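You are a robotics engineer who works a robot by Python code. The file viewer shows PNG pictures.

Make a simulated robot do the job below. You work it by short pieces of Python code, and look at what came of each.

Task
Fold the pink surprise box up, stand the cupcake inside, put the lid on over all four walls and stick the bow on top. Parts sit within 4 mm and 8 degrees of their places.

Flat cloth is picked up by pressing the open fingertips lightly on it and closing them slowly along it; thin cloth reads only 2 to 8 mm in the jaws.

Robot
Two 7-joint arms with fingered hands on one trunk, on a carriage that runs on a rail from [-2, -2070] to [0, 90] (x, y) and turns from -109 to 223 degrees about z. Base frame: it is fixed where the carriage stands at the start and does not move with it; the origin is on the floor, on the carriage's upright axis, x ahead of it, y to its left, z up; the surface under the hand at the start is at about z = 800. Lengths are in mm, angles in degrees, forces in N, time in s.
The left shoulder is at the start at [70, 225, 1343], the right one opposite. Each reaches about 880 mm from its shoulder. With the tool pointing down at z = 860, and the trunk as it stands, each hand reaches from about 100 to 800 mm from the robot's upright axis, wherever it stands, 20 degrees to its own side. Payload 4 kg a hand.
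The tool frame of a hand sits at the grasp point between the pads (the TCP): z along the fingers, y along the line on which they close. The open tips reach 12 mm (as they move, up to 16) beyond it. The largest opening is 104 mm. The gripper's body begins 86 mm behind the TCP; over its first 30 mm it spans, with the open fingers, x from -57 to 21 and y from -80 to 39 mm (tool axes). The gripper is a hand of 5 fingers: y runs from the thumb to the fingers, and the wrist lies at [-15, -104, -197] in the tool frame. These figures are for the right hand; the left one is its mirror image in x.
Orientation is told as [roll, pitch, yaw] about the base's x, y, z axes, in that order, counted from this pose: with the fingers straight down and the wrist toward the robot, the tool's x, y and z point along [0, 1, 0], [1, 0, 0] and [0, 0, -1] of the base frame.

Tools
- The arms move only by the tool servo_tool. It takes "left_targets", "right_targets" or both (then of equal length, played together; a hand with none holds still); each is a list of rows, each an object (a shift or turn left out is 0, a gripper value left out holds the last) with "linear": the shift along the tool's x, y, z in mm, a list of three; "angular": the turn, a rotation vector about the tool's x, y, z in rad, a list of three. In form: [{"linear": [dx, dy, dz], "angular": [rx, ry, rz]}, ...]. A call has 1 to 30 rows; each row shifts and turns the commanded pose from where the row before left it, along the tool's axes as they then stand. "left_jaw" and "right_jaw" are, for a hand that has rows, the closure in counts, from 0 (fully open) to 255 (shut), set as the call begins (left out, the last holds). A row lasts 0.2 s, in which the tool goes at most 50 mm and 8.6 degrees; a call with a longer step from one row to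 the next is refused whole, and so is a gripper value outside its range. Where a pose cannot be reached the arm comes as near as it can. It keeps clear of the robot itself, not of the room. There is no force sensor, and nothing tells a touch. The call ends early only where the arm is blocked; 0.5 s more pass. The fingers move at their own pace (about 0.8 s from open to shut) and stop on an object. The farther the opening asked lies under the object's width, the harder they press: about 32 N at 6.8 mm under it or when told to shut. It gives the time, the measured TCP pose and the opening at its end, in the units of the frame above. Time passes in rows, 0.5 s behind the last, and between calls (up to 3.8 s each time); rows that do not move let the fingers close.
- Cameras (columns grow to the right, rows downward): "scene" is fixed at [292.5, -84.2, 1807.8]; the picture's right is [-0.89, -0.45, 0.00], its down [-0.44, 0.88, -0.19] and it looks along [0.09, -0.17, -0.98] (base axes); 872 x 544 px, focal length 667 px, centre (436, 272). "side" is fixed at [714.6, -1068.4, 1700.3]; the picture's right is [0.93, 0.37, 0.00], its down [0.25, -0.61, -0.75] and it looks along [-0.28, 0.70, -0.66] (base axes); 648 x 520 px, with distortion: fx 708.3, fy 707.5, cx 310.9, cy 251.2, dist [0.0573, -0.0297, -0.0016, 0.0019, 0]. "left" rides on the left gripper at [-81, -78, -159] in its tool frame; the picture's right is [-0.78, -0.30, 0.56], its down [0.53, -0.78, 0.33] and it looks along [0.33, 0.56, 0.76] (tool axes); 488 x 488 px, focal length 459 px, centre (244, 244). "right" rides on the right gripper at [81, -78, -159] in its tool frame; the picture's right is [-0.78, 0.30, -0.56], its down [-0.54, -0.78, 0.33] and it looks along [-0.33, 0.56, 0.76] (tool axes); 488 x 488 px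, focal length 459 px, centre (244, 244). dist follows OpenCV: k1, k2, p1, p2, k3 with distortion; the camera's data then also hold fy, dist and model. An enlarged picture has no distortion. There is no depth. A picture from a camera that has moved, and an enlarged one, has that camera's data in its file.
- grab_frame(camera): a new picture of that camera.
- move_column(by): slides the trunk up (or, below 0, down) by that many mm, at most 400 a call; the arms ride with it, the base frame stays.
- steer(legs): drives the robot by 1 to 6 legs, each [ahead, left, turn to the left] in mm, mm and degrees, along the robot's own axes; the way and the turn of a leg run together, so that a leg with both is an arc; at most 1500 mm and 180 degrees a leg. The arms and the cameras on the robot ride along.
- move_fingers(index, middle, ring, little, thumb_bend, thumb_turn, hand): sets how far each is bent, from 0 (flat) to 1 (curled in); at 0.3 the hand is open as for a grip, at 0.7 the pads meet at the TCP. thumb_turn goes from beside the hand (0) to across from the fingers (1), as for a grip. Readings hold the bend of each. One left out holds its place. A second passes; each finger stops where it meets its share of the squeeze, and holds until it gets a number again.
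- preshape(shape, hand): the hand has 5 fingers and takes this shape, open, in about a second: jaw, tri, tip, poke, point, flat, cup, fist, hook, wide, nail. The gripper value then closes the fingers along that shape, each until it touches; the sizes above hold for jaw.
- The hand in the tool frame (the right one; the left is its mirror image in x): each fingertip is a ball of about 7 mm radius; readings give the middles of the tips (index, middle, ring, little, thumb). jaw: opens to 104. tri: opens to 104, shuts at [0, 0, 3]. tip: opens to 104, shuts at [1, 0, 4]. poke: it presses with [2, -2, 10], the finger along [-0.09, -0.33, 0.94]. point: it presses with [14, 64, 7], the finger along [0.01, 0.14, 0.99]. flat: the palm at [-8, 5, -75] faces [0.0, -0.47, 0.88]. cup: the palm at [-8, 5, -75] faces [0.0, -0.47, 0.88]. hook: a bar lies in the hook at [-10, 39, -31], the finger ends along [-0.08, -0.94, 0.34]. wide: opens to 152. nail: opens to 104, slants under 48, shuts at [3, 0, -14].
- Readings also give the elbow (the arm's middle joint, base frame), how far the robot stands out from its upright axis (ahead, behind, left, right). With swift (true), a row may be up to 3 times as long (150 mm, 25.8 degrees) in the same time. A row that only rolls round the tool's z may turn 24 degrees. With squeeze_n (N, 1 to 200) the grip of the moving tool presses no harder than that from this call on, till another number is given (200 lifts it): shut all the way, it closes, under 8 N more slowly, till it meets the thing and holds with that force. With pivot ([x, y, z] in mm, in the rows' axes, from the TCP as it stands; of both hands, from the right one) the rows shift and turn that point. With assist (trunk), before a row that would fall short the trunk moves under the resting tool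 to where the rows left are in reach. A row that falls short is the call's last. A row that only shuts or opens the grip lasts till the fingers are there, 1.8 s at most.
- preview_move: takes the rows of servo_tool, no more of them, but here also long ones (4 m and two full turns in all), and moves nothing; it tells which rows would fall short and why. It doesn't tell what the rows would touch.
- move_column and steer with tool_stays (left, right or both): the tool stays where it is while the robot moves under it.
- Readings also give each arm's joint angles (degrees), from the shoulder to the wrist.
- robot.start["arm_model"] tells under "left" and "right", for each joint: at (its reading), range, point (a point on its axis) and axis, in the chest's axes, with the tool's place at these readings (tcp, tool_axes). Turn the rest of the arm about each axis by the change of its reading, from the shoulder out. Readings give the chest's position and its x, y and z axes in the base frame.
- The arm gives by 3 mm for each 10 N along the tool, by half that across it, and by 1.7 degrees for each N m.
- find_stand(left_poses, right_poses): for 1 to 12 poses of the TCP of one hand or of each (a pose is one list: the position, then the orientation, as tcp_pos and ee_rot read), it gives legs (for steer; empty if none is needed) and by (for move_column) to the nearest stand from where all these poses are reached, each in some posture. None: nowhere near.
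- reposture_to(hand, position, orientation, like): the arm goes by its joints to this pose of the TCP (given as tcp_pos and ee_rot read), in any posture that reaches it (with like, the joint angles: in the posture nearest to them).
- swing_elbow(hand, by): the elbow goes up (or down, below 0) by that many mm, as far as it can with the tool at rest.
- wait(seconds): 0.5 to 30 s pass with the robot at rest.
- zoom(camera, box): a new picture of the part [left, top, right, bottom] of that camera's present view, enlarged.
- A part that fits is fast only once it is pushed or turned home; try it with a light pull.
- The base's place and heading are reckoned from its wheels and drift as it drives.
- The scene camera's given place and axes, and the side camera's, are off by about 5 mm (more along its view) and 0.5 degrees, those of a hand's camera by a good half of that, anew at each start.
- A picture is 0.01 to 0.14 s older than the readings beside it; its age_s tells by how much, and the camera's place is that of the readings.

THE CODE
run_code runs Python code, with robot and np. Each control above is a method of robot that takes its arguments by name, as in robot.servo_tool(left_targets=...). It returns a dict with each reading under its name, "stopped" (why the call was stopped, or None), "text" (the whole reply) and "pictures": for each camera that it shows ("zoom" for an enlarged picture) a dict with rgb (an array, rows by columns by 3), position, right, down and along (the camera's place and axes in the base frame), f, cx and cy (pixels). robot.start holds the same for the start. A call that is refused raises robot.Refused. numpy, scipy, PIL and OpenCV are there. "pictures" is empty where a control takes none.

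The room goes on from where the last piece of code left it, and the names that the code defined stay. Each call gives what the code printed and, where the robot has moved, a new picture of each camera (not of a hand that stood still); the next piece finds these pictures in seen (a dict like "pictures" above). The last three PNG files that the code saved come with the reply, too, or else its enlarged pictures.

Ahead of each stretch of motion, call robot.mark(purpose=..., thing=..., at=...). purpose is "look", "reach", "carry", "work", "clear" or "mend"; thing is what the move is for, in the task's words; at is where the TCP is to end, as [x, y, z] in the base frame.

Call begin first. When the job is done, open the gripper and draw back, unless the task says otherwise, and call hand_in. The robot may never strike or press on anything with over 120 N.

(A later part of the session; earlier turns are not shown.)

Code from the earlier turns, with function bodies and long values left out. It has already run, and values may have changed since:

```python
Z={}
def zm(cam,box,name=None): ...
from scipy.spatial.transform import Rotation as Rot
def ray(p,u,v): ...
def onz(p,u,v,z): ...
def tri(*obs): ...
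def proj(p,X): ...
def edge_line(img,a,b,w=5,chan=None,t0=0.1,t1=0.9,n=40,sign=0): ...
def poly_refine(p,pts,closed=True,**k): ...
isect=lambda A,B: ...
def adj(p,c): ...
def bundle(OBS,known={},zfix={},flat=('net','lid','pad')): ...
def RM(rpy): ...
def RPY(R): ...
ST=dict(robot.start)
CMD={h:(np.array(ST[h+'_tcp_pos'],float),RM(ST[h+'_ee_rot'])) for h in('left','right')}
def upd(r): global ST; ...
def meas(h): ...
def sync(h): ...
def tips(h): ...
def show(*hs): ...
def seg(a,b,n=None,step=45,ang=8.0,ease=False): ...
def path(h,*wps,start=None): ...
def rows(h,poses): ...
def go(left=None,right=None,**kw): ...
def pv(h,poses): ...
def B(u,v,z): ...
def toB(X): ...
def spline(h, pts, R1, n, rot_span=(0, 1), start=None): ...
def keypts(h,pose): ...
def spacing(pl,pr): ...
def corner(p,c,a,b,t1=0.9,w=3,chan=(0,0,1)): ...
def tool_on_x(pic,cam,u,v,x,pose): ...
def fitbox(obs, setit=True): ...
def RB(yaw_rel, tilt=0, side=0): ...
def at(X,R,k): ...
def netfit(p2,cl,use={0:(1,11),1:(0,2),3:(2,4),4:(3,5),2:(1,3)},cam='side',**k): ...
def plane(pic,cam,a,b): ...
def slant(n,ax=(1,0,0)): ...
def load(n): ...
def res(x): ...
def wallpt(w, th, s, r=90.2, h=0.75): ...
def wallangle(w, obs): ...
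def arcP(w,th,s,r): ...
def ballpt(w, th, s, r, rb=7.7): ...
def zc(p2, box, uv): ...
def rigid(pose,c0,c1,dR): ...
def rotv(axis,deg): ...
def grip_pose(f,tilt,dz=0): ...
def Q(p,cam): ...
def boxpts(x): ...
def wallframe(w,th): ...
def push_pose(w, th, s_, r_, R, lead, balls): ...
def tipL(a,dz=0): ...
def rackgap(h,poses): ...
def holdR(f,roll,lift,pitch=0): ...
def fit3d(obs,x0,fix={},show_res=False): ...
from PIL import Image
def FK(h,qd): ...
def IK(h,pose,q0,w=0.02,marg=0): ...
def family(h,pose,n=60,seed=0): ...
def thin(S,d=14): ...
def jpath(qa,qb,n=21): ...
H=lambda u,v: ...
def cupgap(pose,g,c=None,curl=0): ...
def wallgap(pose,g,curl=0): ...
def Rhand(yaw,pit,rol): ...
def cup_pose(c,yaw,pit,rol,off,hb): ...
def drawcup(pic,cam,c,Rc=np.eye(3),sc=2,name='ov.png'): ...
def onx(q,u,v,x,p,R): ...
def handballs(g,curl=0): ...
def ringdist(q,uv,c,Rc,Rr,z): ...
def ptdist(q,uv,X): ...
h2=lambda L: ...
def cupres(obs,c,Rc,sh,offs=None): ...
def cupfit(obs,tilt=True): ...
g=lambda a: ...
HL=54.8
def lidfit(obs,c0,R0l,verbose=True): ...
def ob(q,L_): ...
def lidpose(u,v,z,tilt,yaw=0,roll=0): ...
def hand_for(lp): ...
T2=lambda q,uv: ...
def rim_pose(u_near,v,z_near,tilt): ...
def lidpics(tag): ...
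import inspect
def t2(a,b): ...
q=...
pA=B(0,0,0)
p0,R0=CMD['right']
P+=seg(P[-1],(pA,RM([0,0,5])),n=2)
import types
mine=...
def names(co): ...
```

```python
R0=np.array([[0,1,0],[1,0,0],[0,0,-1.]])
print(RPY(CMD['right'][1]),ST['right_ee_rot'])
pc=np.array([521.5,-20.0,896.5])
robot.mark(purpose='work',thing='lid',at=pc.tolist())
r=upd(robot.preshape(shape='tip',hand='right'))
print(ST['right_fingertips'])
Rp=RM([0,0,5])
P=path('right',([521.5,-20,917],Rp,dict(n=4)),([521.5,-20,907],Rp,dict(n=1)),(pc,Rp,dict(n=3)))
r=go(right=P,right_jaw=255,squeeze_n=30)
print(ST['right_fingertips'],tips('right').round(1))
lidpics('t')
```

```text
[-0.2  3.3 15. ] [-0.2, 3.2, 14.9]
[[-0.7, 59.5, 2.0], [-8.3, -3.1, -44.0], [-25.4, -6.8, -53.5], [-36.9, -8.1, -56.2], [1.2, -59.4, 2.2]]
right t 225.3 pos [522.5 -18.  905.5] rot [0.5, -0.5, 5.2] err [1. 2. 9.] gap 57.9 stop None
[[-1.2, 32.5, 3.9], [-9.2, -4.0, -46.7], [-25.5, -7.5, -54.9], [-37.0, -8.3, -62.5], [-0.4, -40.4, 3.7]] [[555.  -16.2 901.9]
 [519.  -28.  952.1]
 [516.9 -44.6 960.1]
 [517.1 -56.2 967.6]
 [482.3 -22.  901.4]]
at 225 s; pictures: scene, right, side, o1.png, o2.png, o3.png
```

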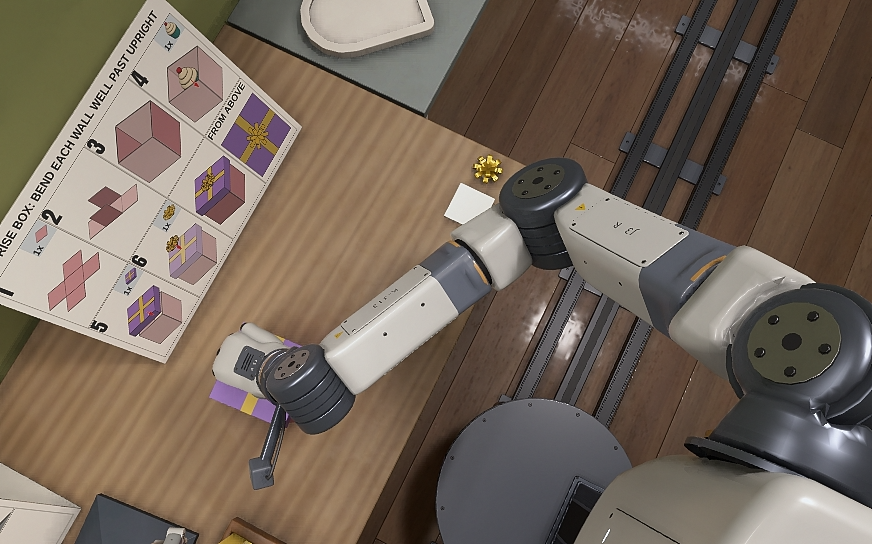

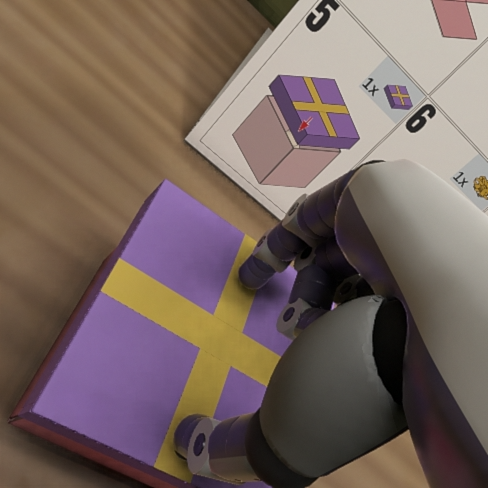

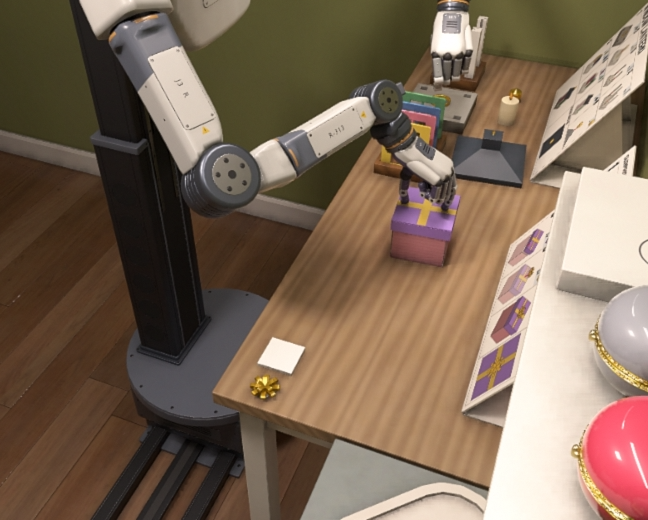

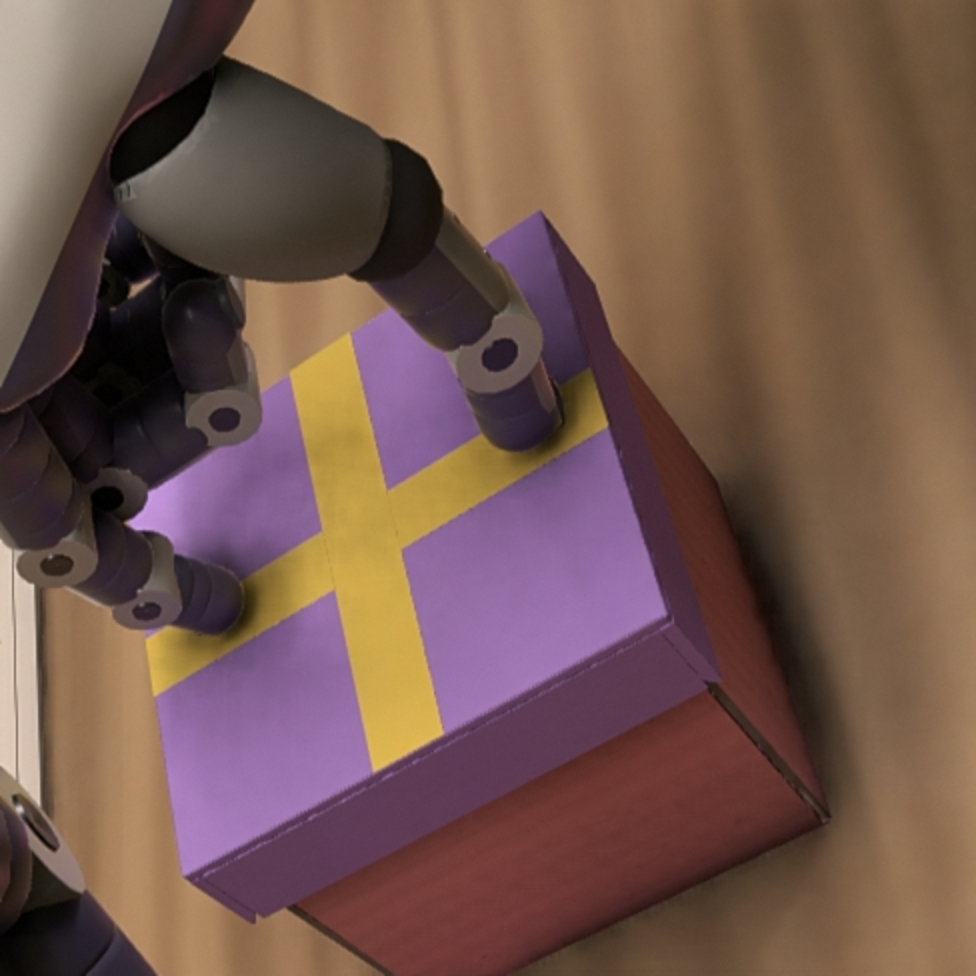

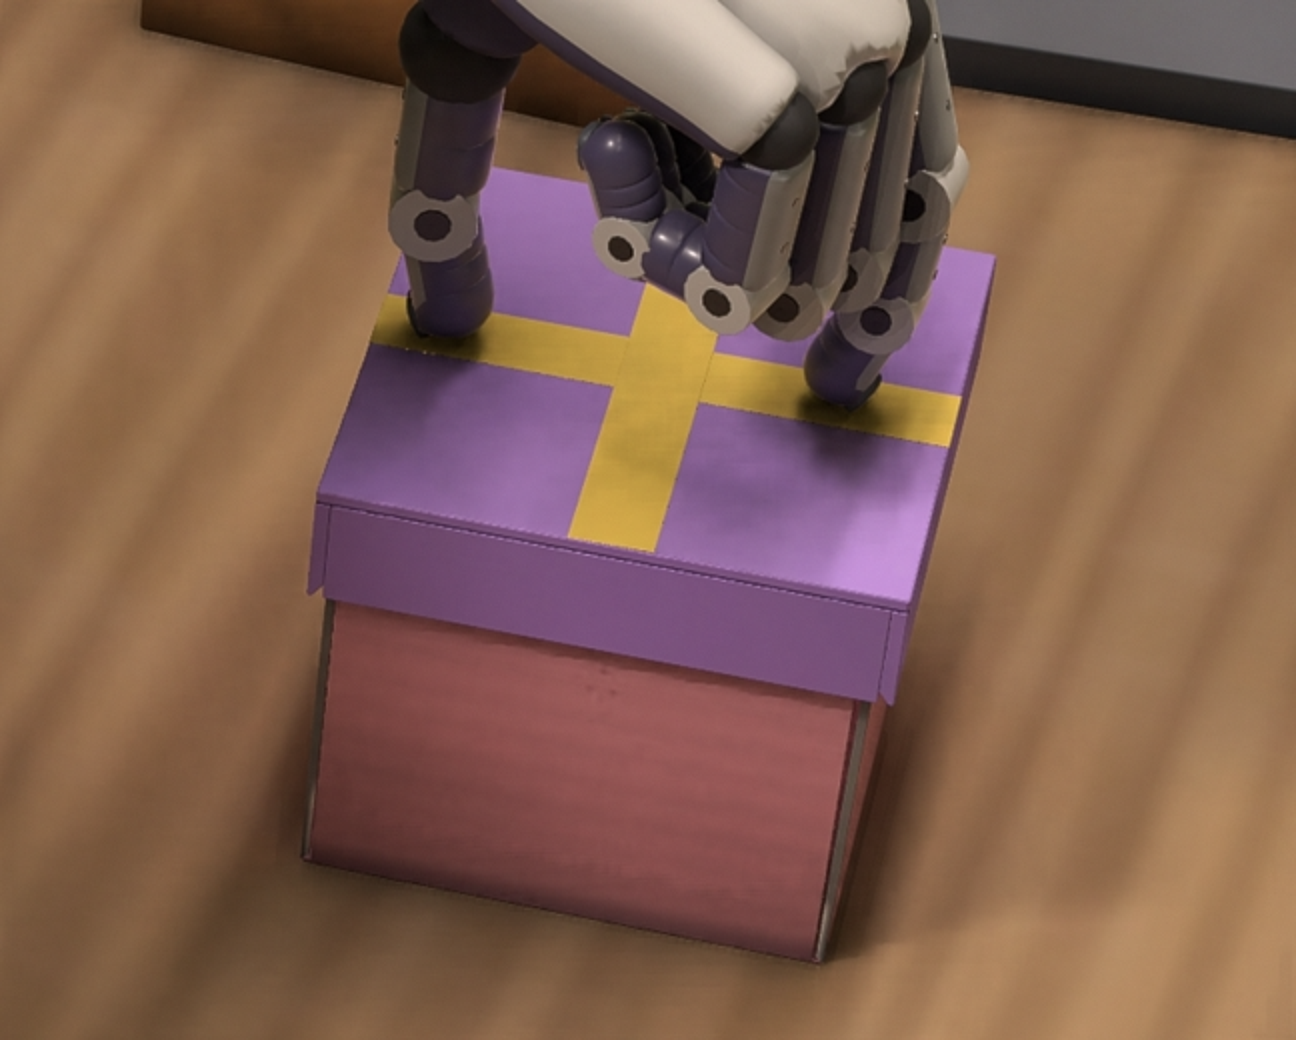

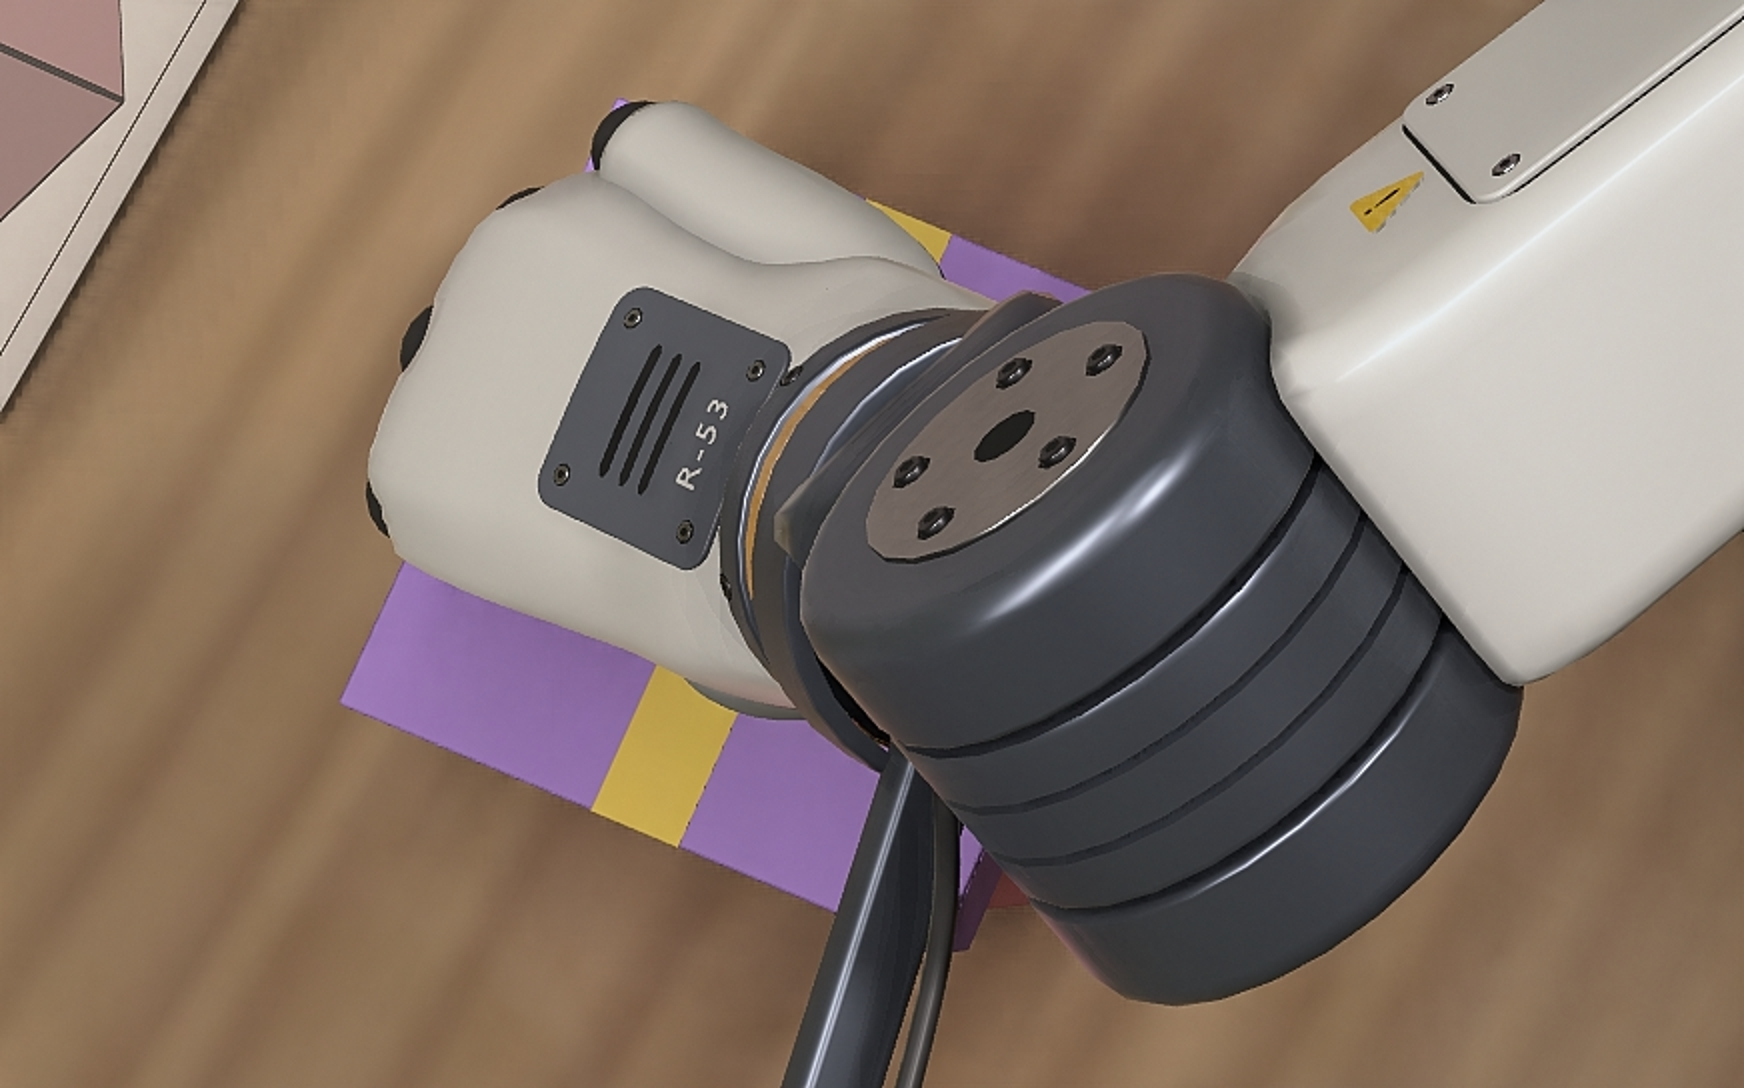

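```python
BOW=np.array([384.1,-449.8,800.4]);Rb=RM([0,0,-6.9])
tgt=BOW+[0.5,0,22]
robot.mark(purpose='reach',thing='bow',at=tgt.tolist())
st=(np.array([521.5,-20,922.]),CMD['right'][1])
P=[st]+spline('right',[[521,-30,955],[480,-150,965],[384.6,-449.8,950],[384.6,-449.8,880],tgt],Rb,16,rot_span=(0.05,0.8),start=st)
for x in P:print(x[0].round(0),end=' ')
r=go(right=P,right_jaw=100,squeeze_n=10)
print(ST['right_fingertips'],tips('right').round(1),ST['right_joint angles'])
_=zm('side',[215,330,315,410],'g_s');Image.fromarray(Z['g_s']['rgb']).resize((1296,1040),Image.LANCZOS).save('o1.png')
_=zm('right',[90,210,360,480],'g_r');Image.fromarray(Z['g_r']['rgb']).resize((976,976),Image.LANCZOS).save('o2.png')
```

```text
[522. -20. 922.] [519. -29. 933.] [511. -55. 942.] [500. -90. 947.] [ 489. -124.  949.] [ 478. -159.  949.] [ 467. -193.  948.] [ 456. -228.  946.] [ 445. -262.  942.] [ 434. -296.  936.] [ 423. -330.  929.] [ 412. -363.  919.] [ 402. -396.  906.] [ 393. -425.  887.] [ 386. -445.  858.] [ 385. -450.  835.] [ 385. -450.  822.] right t 229.3 pos [ 384.3 -446.7  821.4] rot [0.1, -0.1, -6.8] err [-0.3  3.1 -1. ] gap 64.7 stop None
[[0.4, 38.6, 4.6], [-9.2, -4.0, -46.7], [-25.5, -7.5, -54.9], [-37.0, -8.3, -62.5], [-0.2, -38.8, 2.4]] [[ 422.7 -450.9  816.9]
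 [ 379.1 -455.4  868.1]
 [ 373.7 -471.2  876.2]
 [ 371.6 -482.6  883.8]
 [ 345.8 -442.3  818.9]] [4.3, 77.7, -57.1, 101.9, -1.8, -26.3, 90.6]
at 229 s; pictures: scene, right, side, o1.png, o2.png
```

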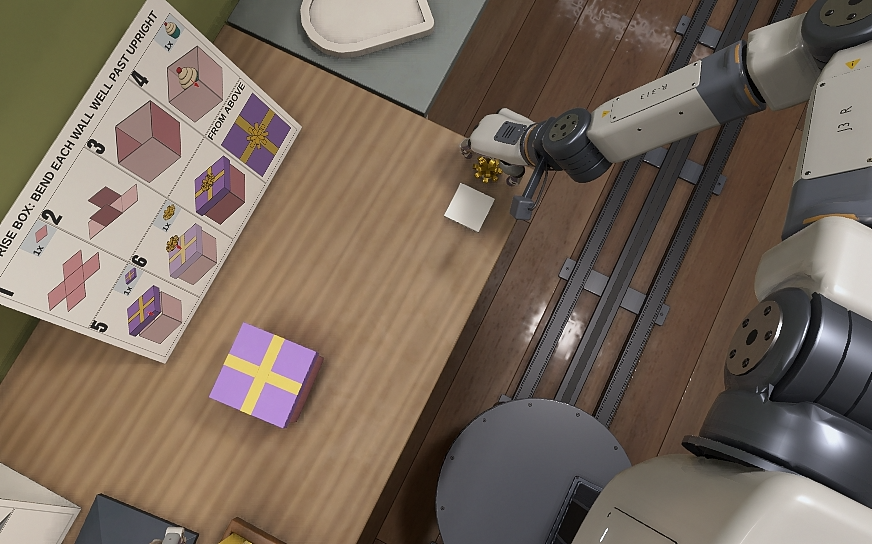

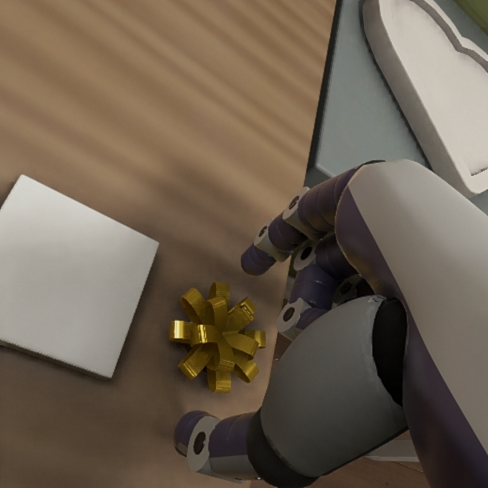

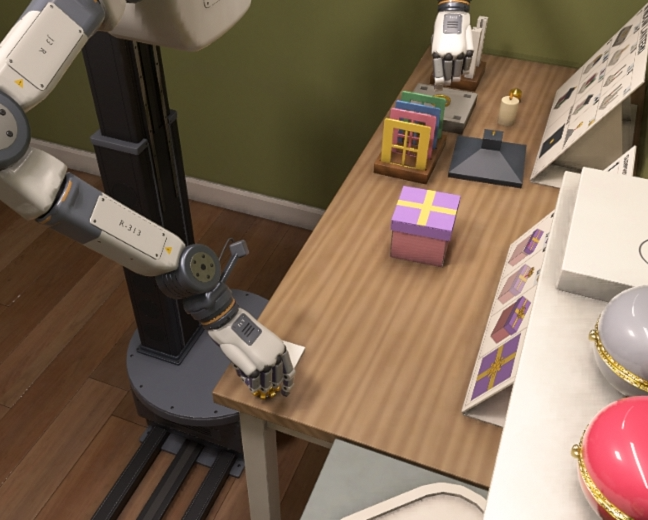

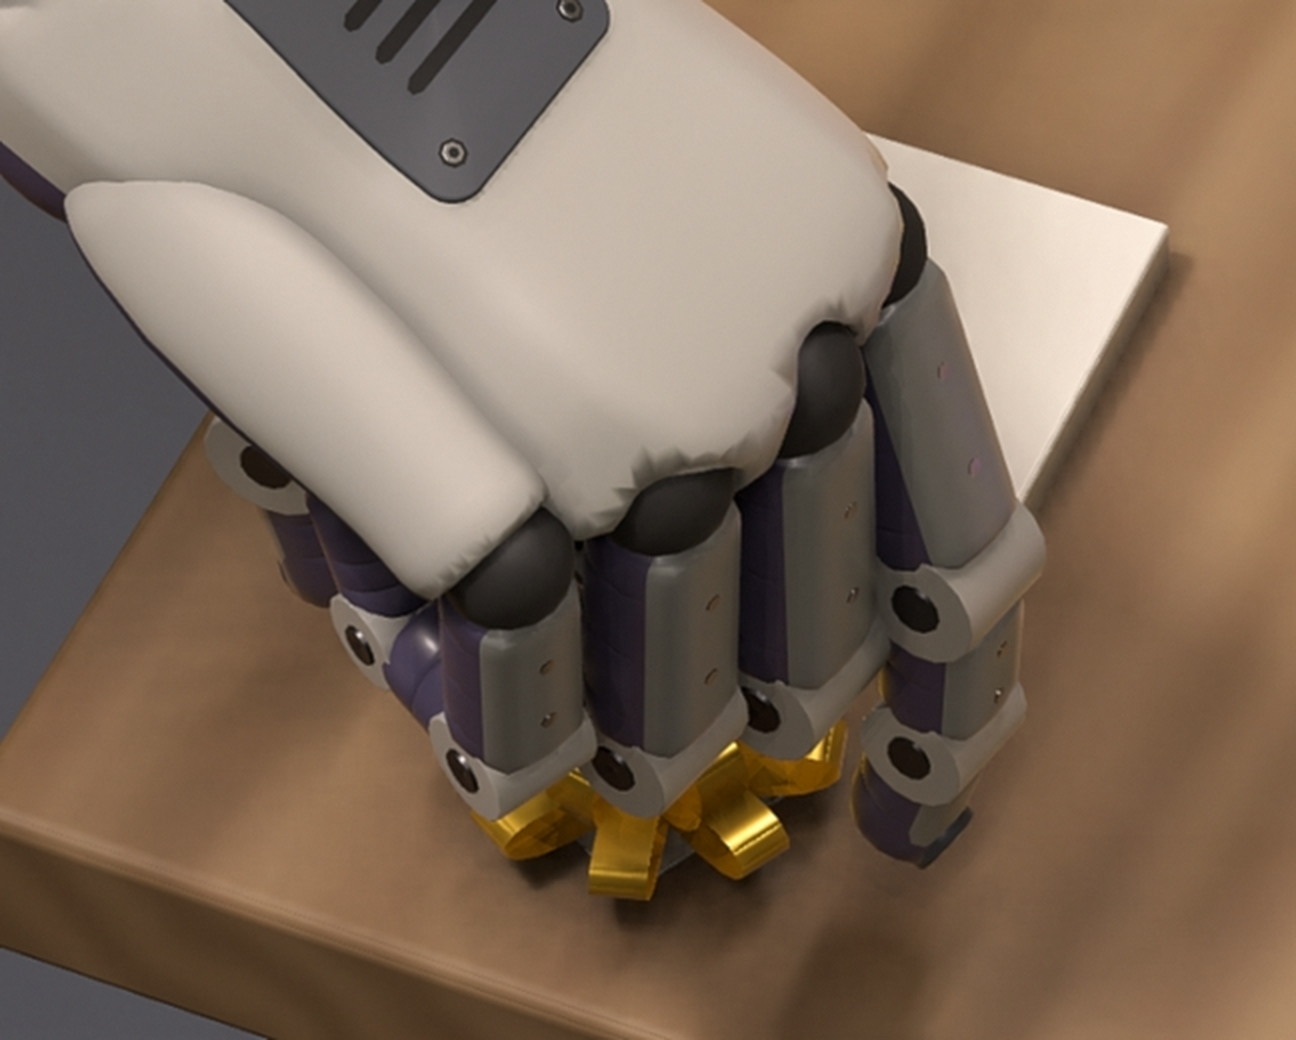

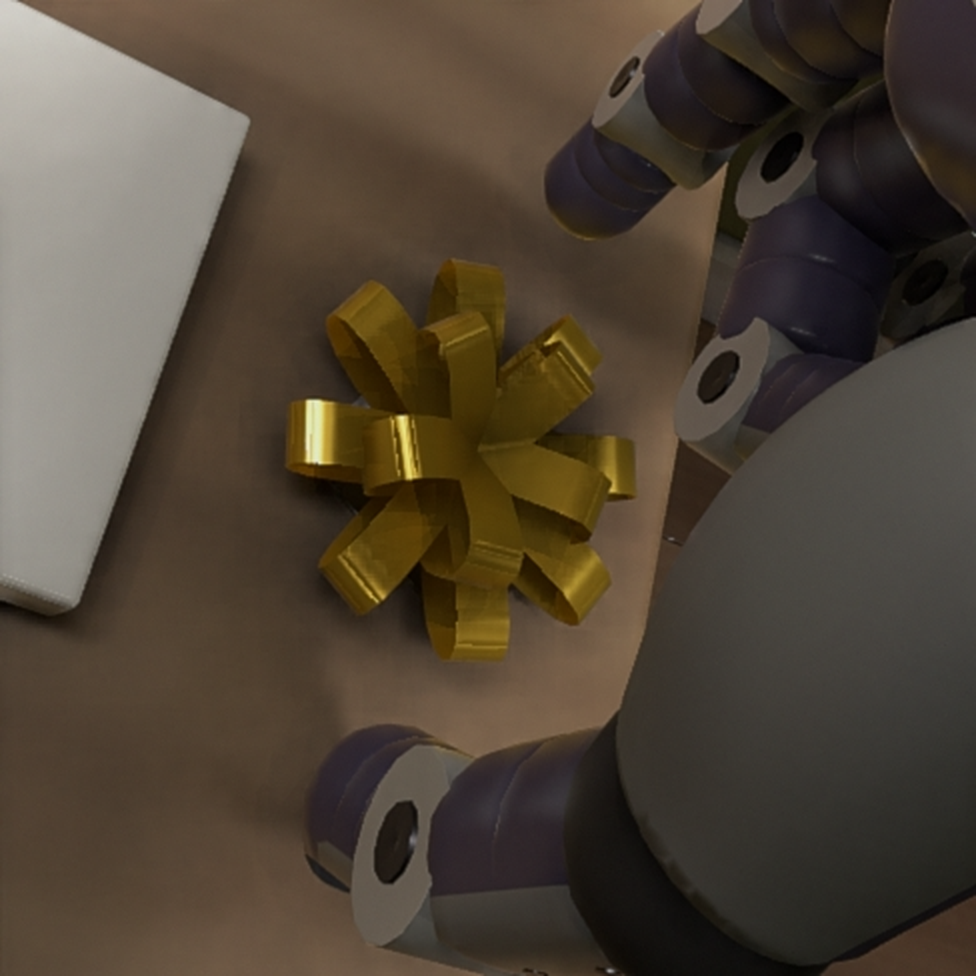

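```python
from PIL import ImageDraw
qr=Q(Z['g_r'],'right')
uv=h2([(479,448)])[0]
print('bow by hand cam',onz(qr,*uv,810.2))
_=zm('scene',[445,135,535,191],'g_c');qc_=Q(Z['g_c'],'scene')
im=Image.fromarray(Z['g_c']['rgb']).resize((1744,1088),Image.LANCZOS);d=ImageDraw.Draw(im)
for X in list(tips('right')[[0,4]])+[BOW+[0,0,9.8]]:
    u,v=np.array(proj(qc_,X)).ravel()[:2]*2+.5;rr=7*Z['g_c']['f']/1060*2
    d.ellipse([u-rr,v-rr,u+rr,v+rr],outline='cyan',width=2)
lidpics('u')
im.save('o2.png')
```

```text
bow by hand cam [ 386.  -448.6  810.2]
at 229 s; pictures: o1.png, o3.png, o2.png
```

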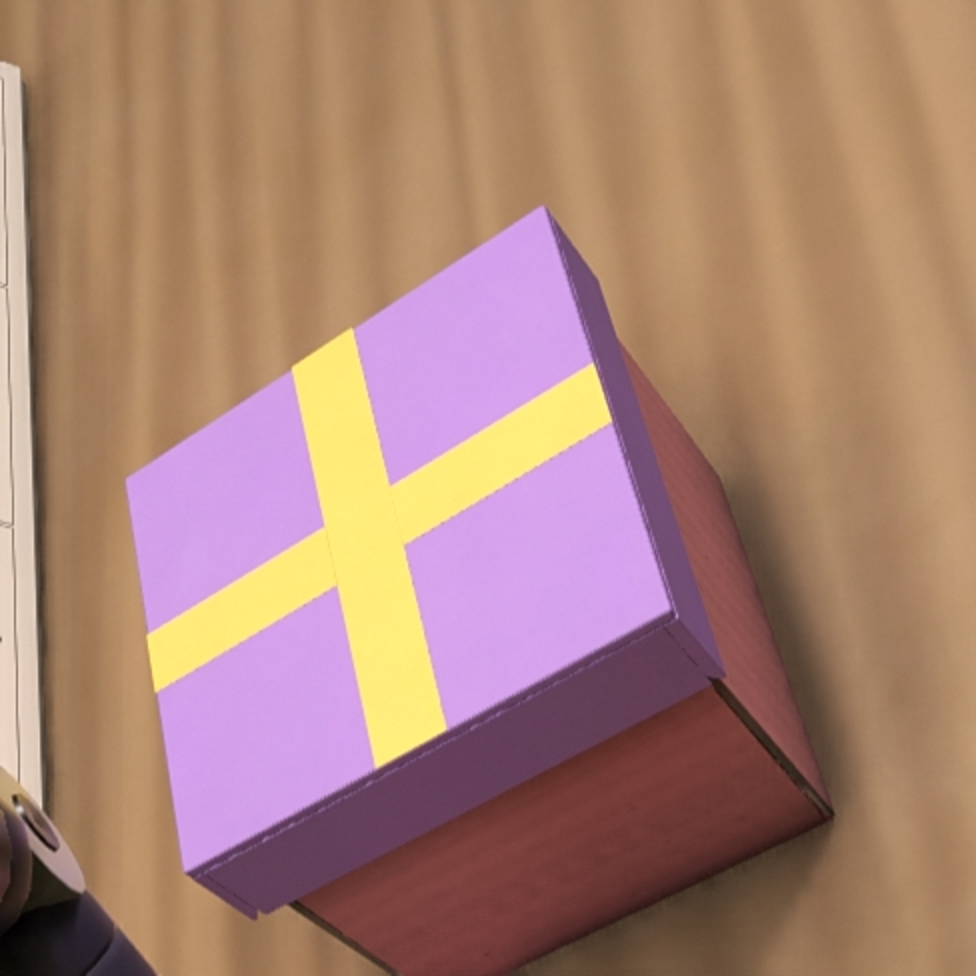

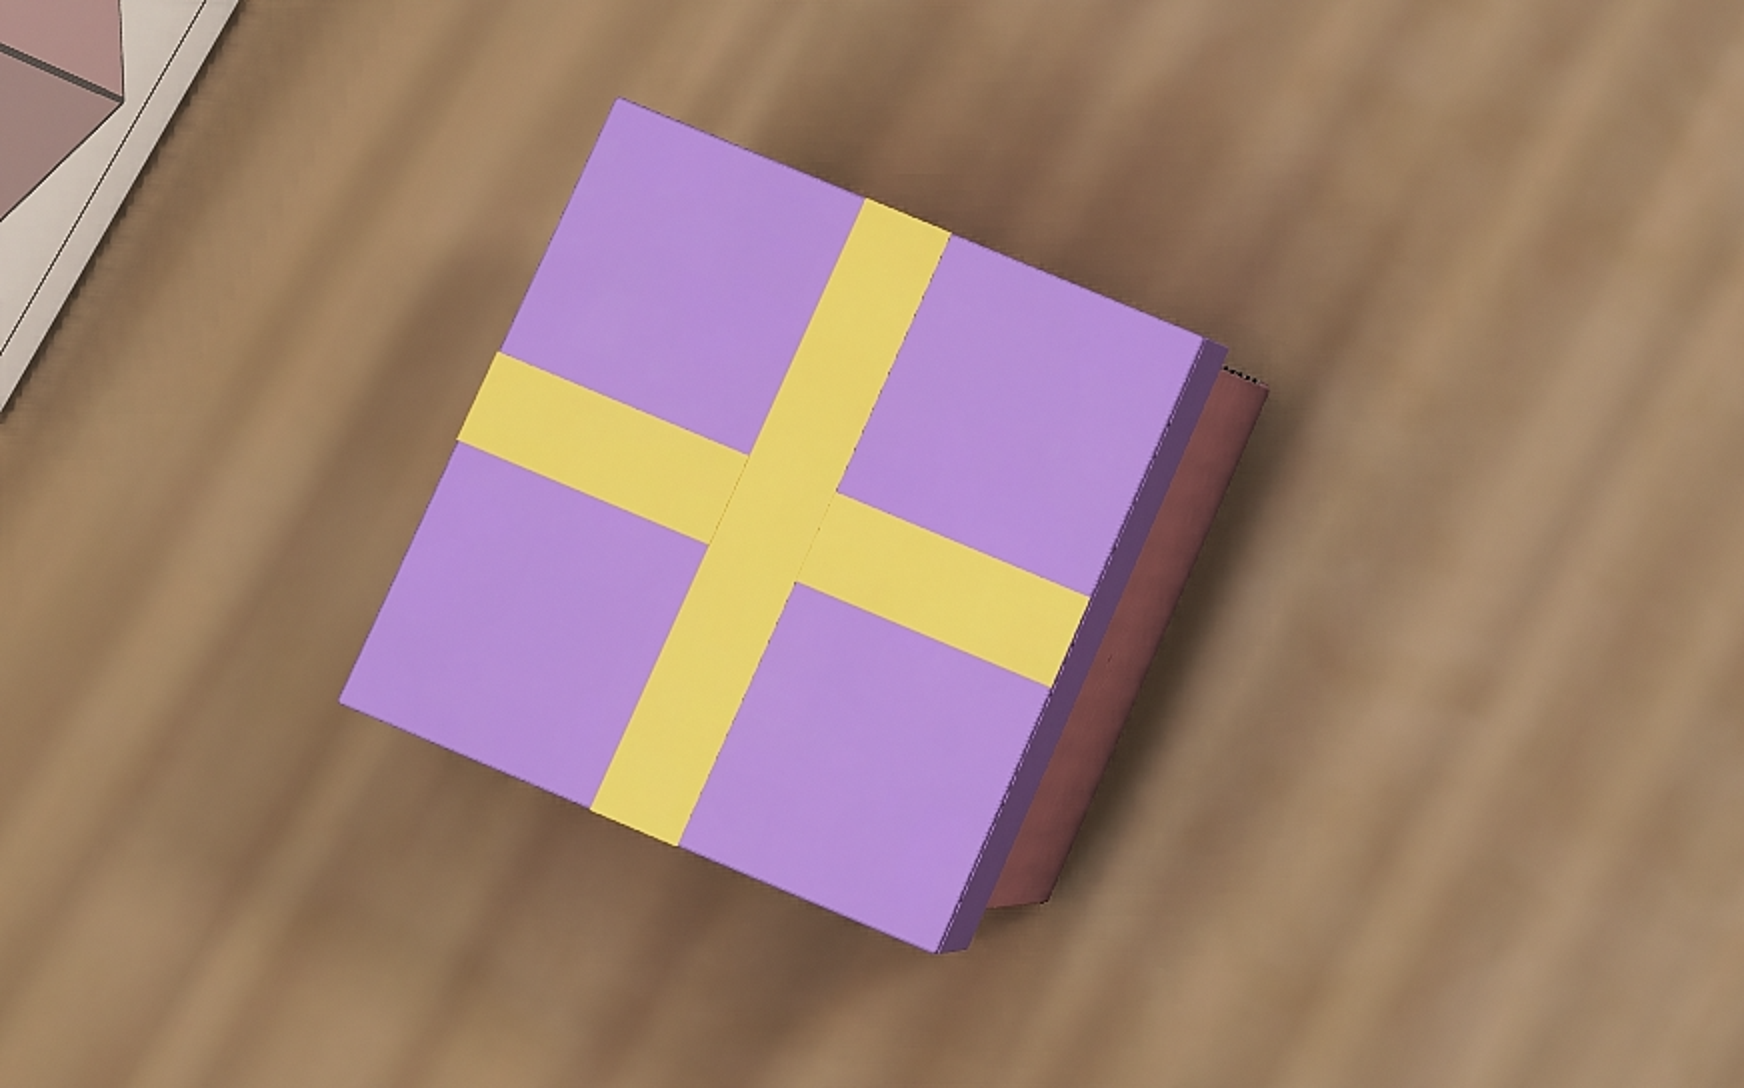

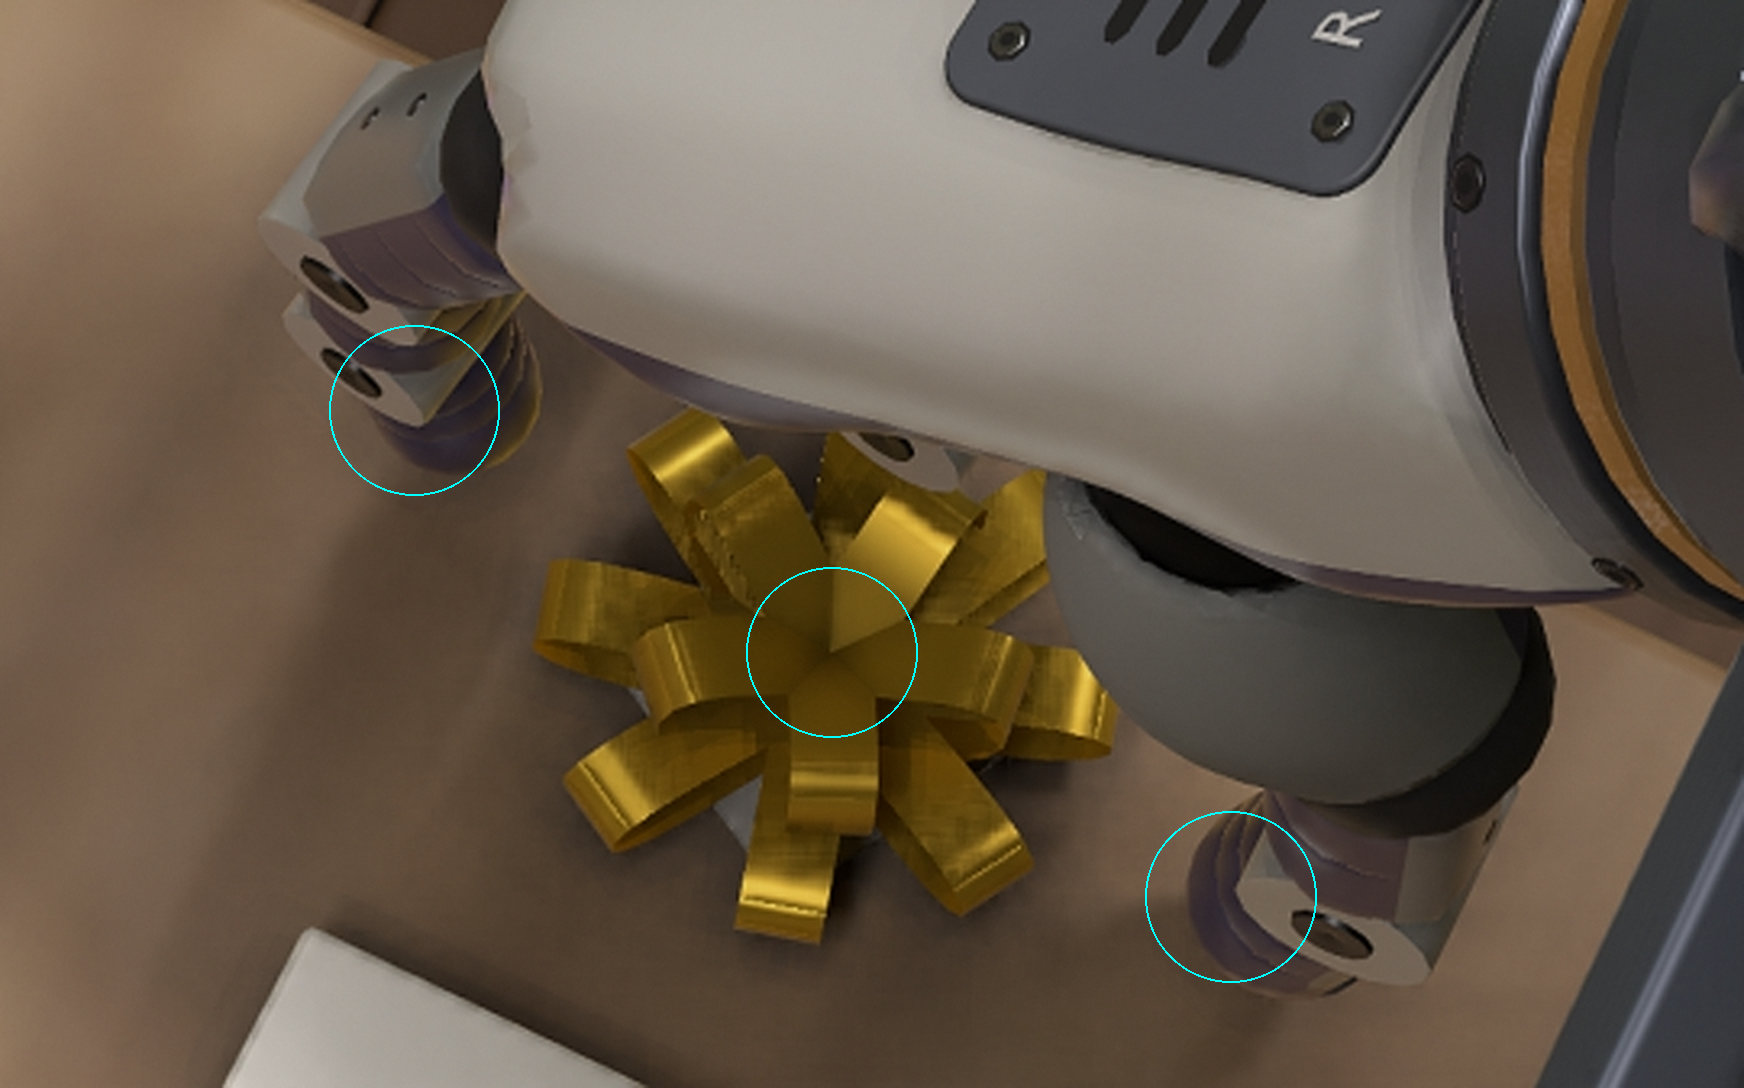

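```python
qs_=Q(Z['g_s'],'side')
print('index',tri((qc_,*h2([(458,388)])[0]),(qs_,*h2([(905,803)])[0])),tips('right')[0])
print('thumb',tri((qc_,*h2([(1290,893)])[0]),(qs_,*h2([(330,545)])[0])),tips('right')[4])
im=Image.fromarray(Z['g_s']['rgb']).resize((1296,1040),Image.LANCZOS);d=ImageDraw.Draw(im)
for X in list(tips('right')[[0,4]]):
    u,v=np.array(proj(qs_,X)).ravel()[:2]*2+.5;rr=7*Z['g_s']['f']/1120*2
    d.ellipse([u-rr,v-rr,u+rr,v+rr],outline='cyan',width=2)
im.save('o1.png')
im=Image.fromarray(Z['g_r']['rgb']).resize((976,976),Image.LANCZOS);d=ImageDraw.Draw(im)
for X in list(tips('right')[[0,4]]):
    u,v=np.array(proj(qr,X)).ravel()[:2]*2+.5;rr=7*Z['g_r']['f']/np.linalg.norm(X-np.array(Z['g_r']['position']))*2
    d.ellipse([u-rr,v-rr,u+rr,v+rr],outline='cyan',width=2)
im.save('o2.png')
Image.fromarray(Z['u_s']['rgb']).resize((1296,1040)).save('o3.png')
```

```text
index (array([ 420.2, -454. ,  817.5]), [0.1, 0.1]) [ 422.7 -450.9  816.9]
thumb (array([ 340.8, -445. ,  819.3]), [1.0, 1.0]) [ 345.8 -442.3  818.9]
at 229 s; pictures: o1.png, o2.png, o3.png
```

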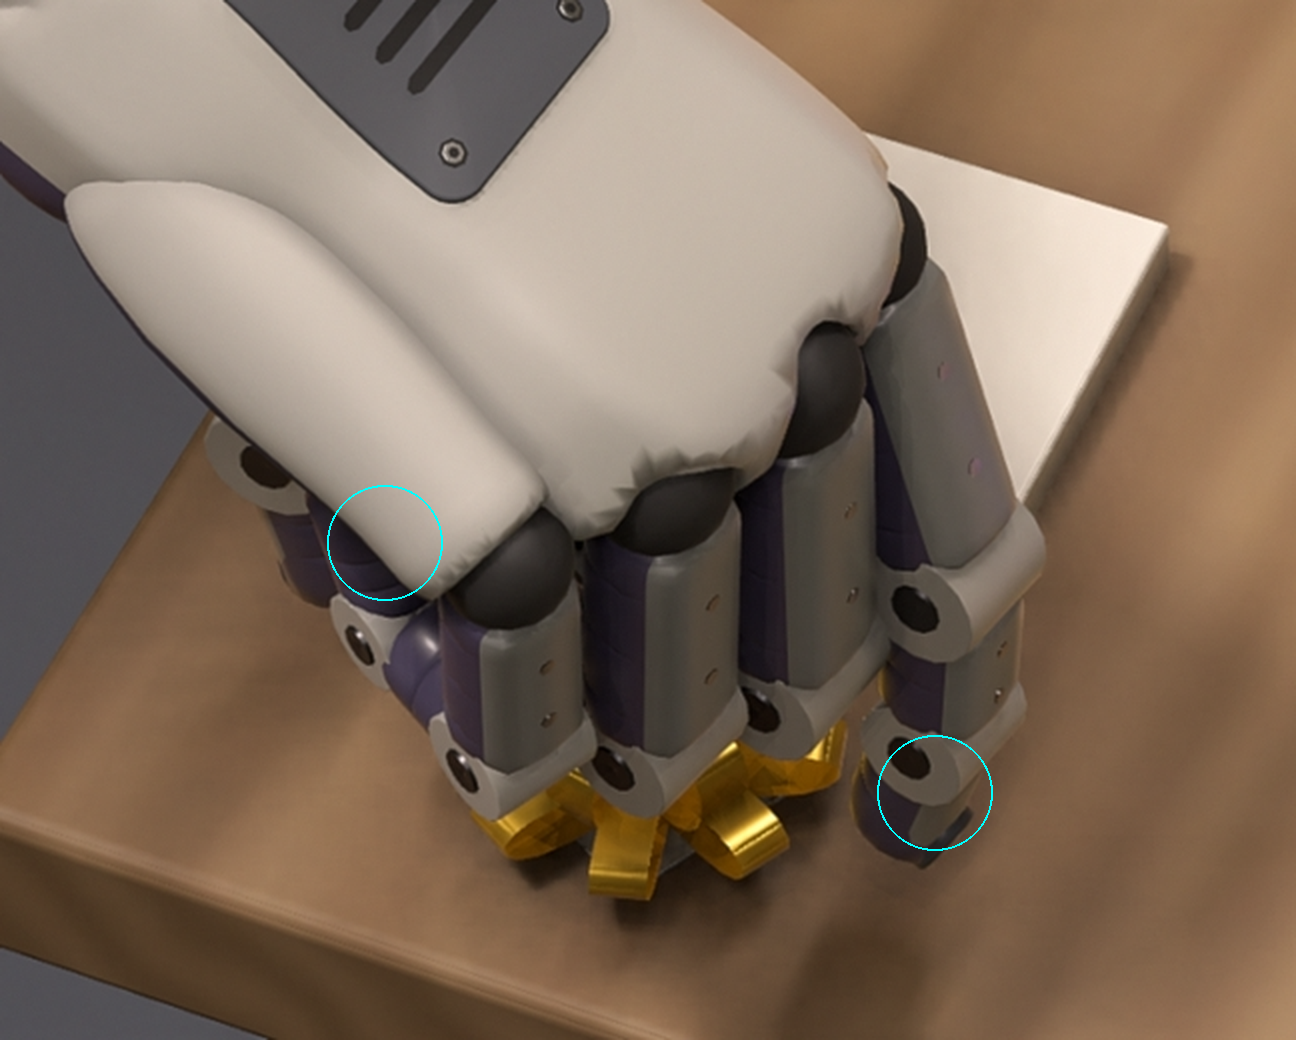

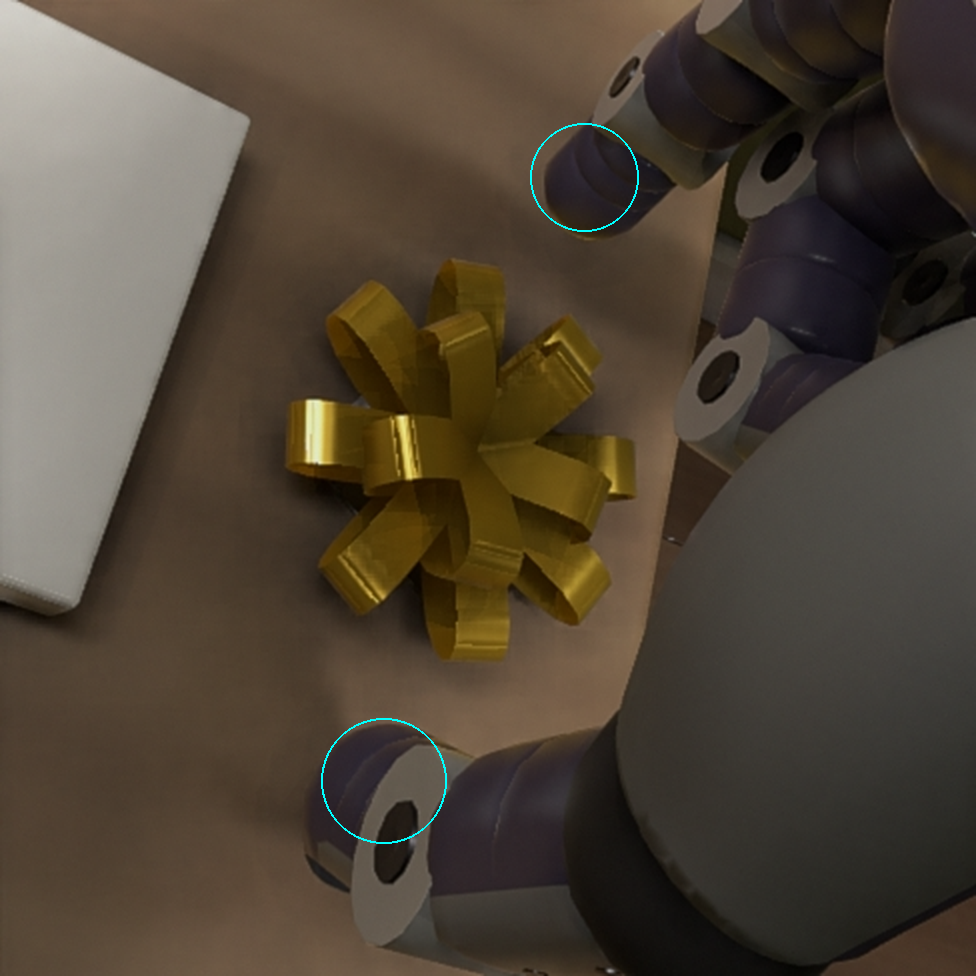

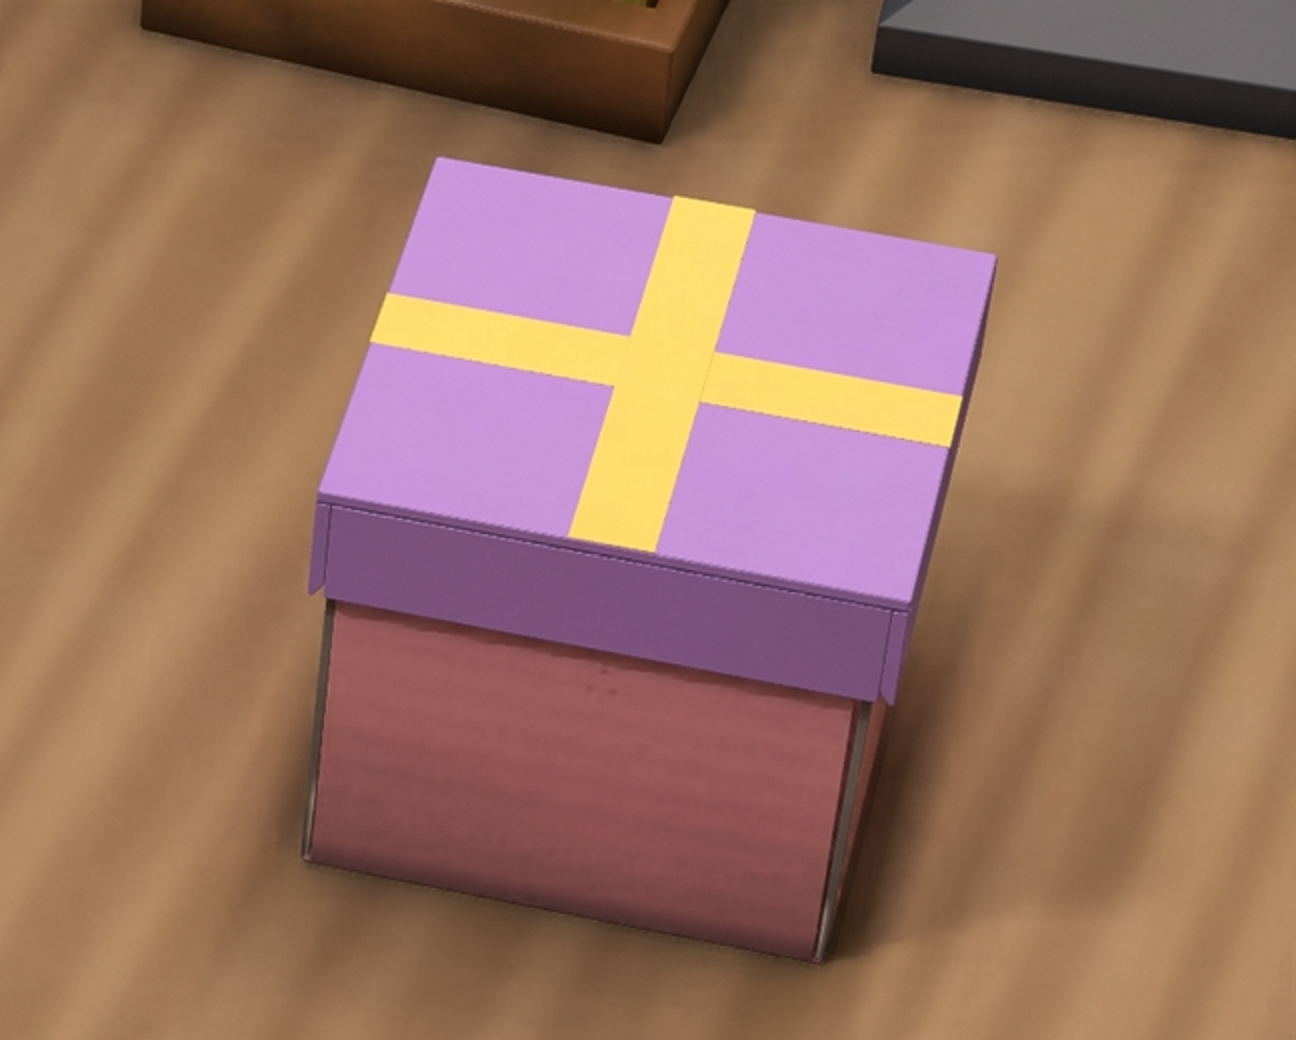

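```python
ql=Q(Z['u_l'],'left');qs_=Q(Z['u_s'],'side');qc_=Q(Z['u_c'],'scene')
obs=ob(qc_,[((HL,-HL,0),(619,97)),((HL,HL,0),(339,701)),((-HL,HL,0),(936,952)),((-HL,-HL,0),(1203,338))])+ob(ql,[((-HL,HL,0),(673,610)),((HL,HL,0),(185,872)),((-HL,-HL,0),(544,206)),((HL,-HL,0),(126,481))])+ob(qs_,[((-HL,-HL,0),(319,491)),((HL,-HL,0),(909,602)),((HL,HL,0),(995,255)),((-HL,HL,0),(438,157))])
LIDC,LIDR=lidfit(obs,B(0,0,93),Rot.from_euler('z',4.55,degrees=True).as_matrix());print(toB(LIDC))
tgt=np.array([387.6,-448.5,813.8])
robot.mark(purpose='reach',thing='bow',at=tgt.tolist())
r=go(right=[(np.array([387.0,-448.8,818.0]),Rb),(tgt,Rb)])
pm,_=meas('right');e=pm-np.array([387.3,-446.9,813.7]);print('off',e)
if np.abs(e[:2]).max()<2.2 and abs(e[2])<1.5:
    r=go(right=[(tgt,Rb)],right_jaw=255,squeeze_n=10)
print(ST['right_fingertips'],tips('right').round(1))
_=zm('scene',[445,135,535,191],'h_c');Image.fromarray(Z['h_c']['rgb']).resize((1744,1088),Image.LANCZOS).save('o3.png')
_=zm('side',[215,330,315,410],'h_s');Image.fromarray(Z['h_s']['rgb']).resize((1296,1040),Image.LANCZOS).save('o1.png')
_=zm('right',[90,210,360,480],'h_r');Image.fromarray(Z['h_r']['rgb']).resize((976,976),Image.LANCZOS).save('o2.png')
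```

```text
lid [522.  -18.3 893. ] [0.1 0.1 4.6] res [0.5 0.7 0.8 0.6 0.7 1.2 0.6 0.9 0.8 0.6 0.4 0.5]
[ 1.2  1.5 92.6]
right t 230.2 pos [ 387.8 -446.4  812.9] rot [0.2, -0.1, -7.0] err [ 0.2  2.1 -0.9] gap 64.7 stop None
off [ 0.5  0.5 -0.8]
right t 231.8 pos [ 388.  -446.8  813. ] rot [0.2, -0.1, -7.0] err [ 0.4  1.7 -0.8] gap 38.6 stop None
[[0.3, 24.8, 4.4], [-8.5, -3.8, -50.2], [-25.1, -7.2, -57.9], [-35.9, -7.4, -63.6], [-0.4, -29.1, 3.1]] [[ 412.7 -449.5  808.6]
 [ 383.1 -454.9  863.2]
 [ 377.7 -471.   870.8]
 [ 376.1 -481.7  876.5]
 [ 359.1 -443.6  809.8]]
at 232 s; pictures: scene, right, side, o3.png, o1.png, o2.png
```

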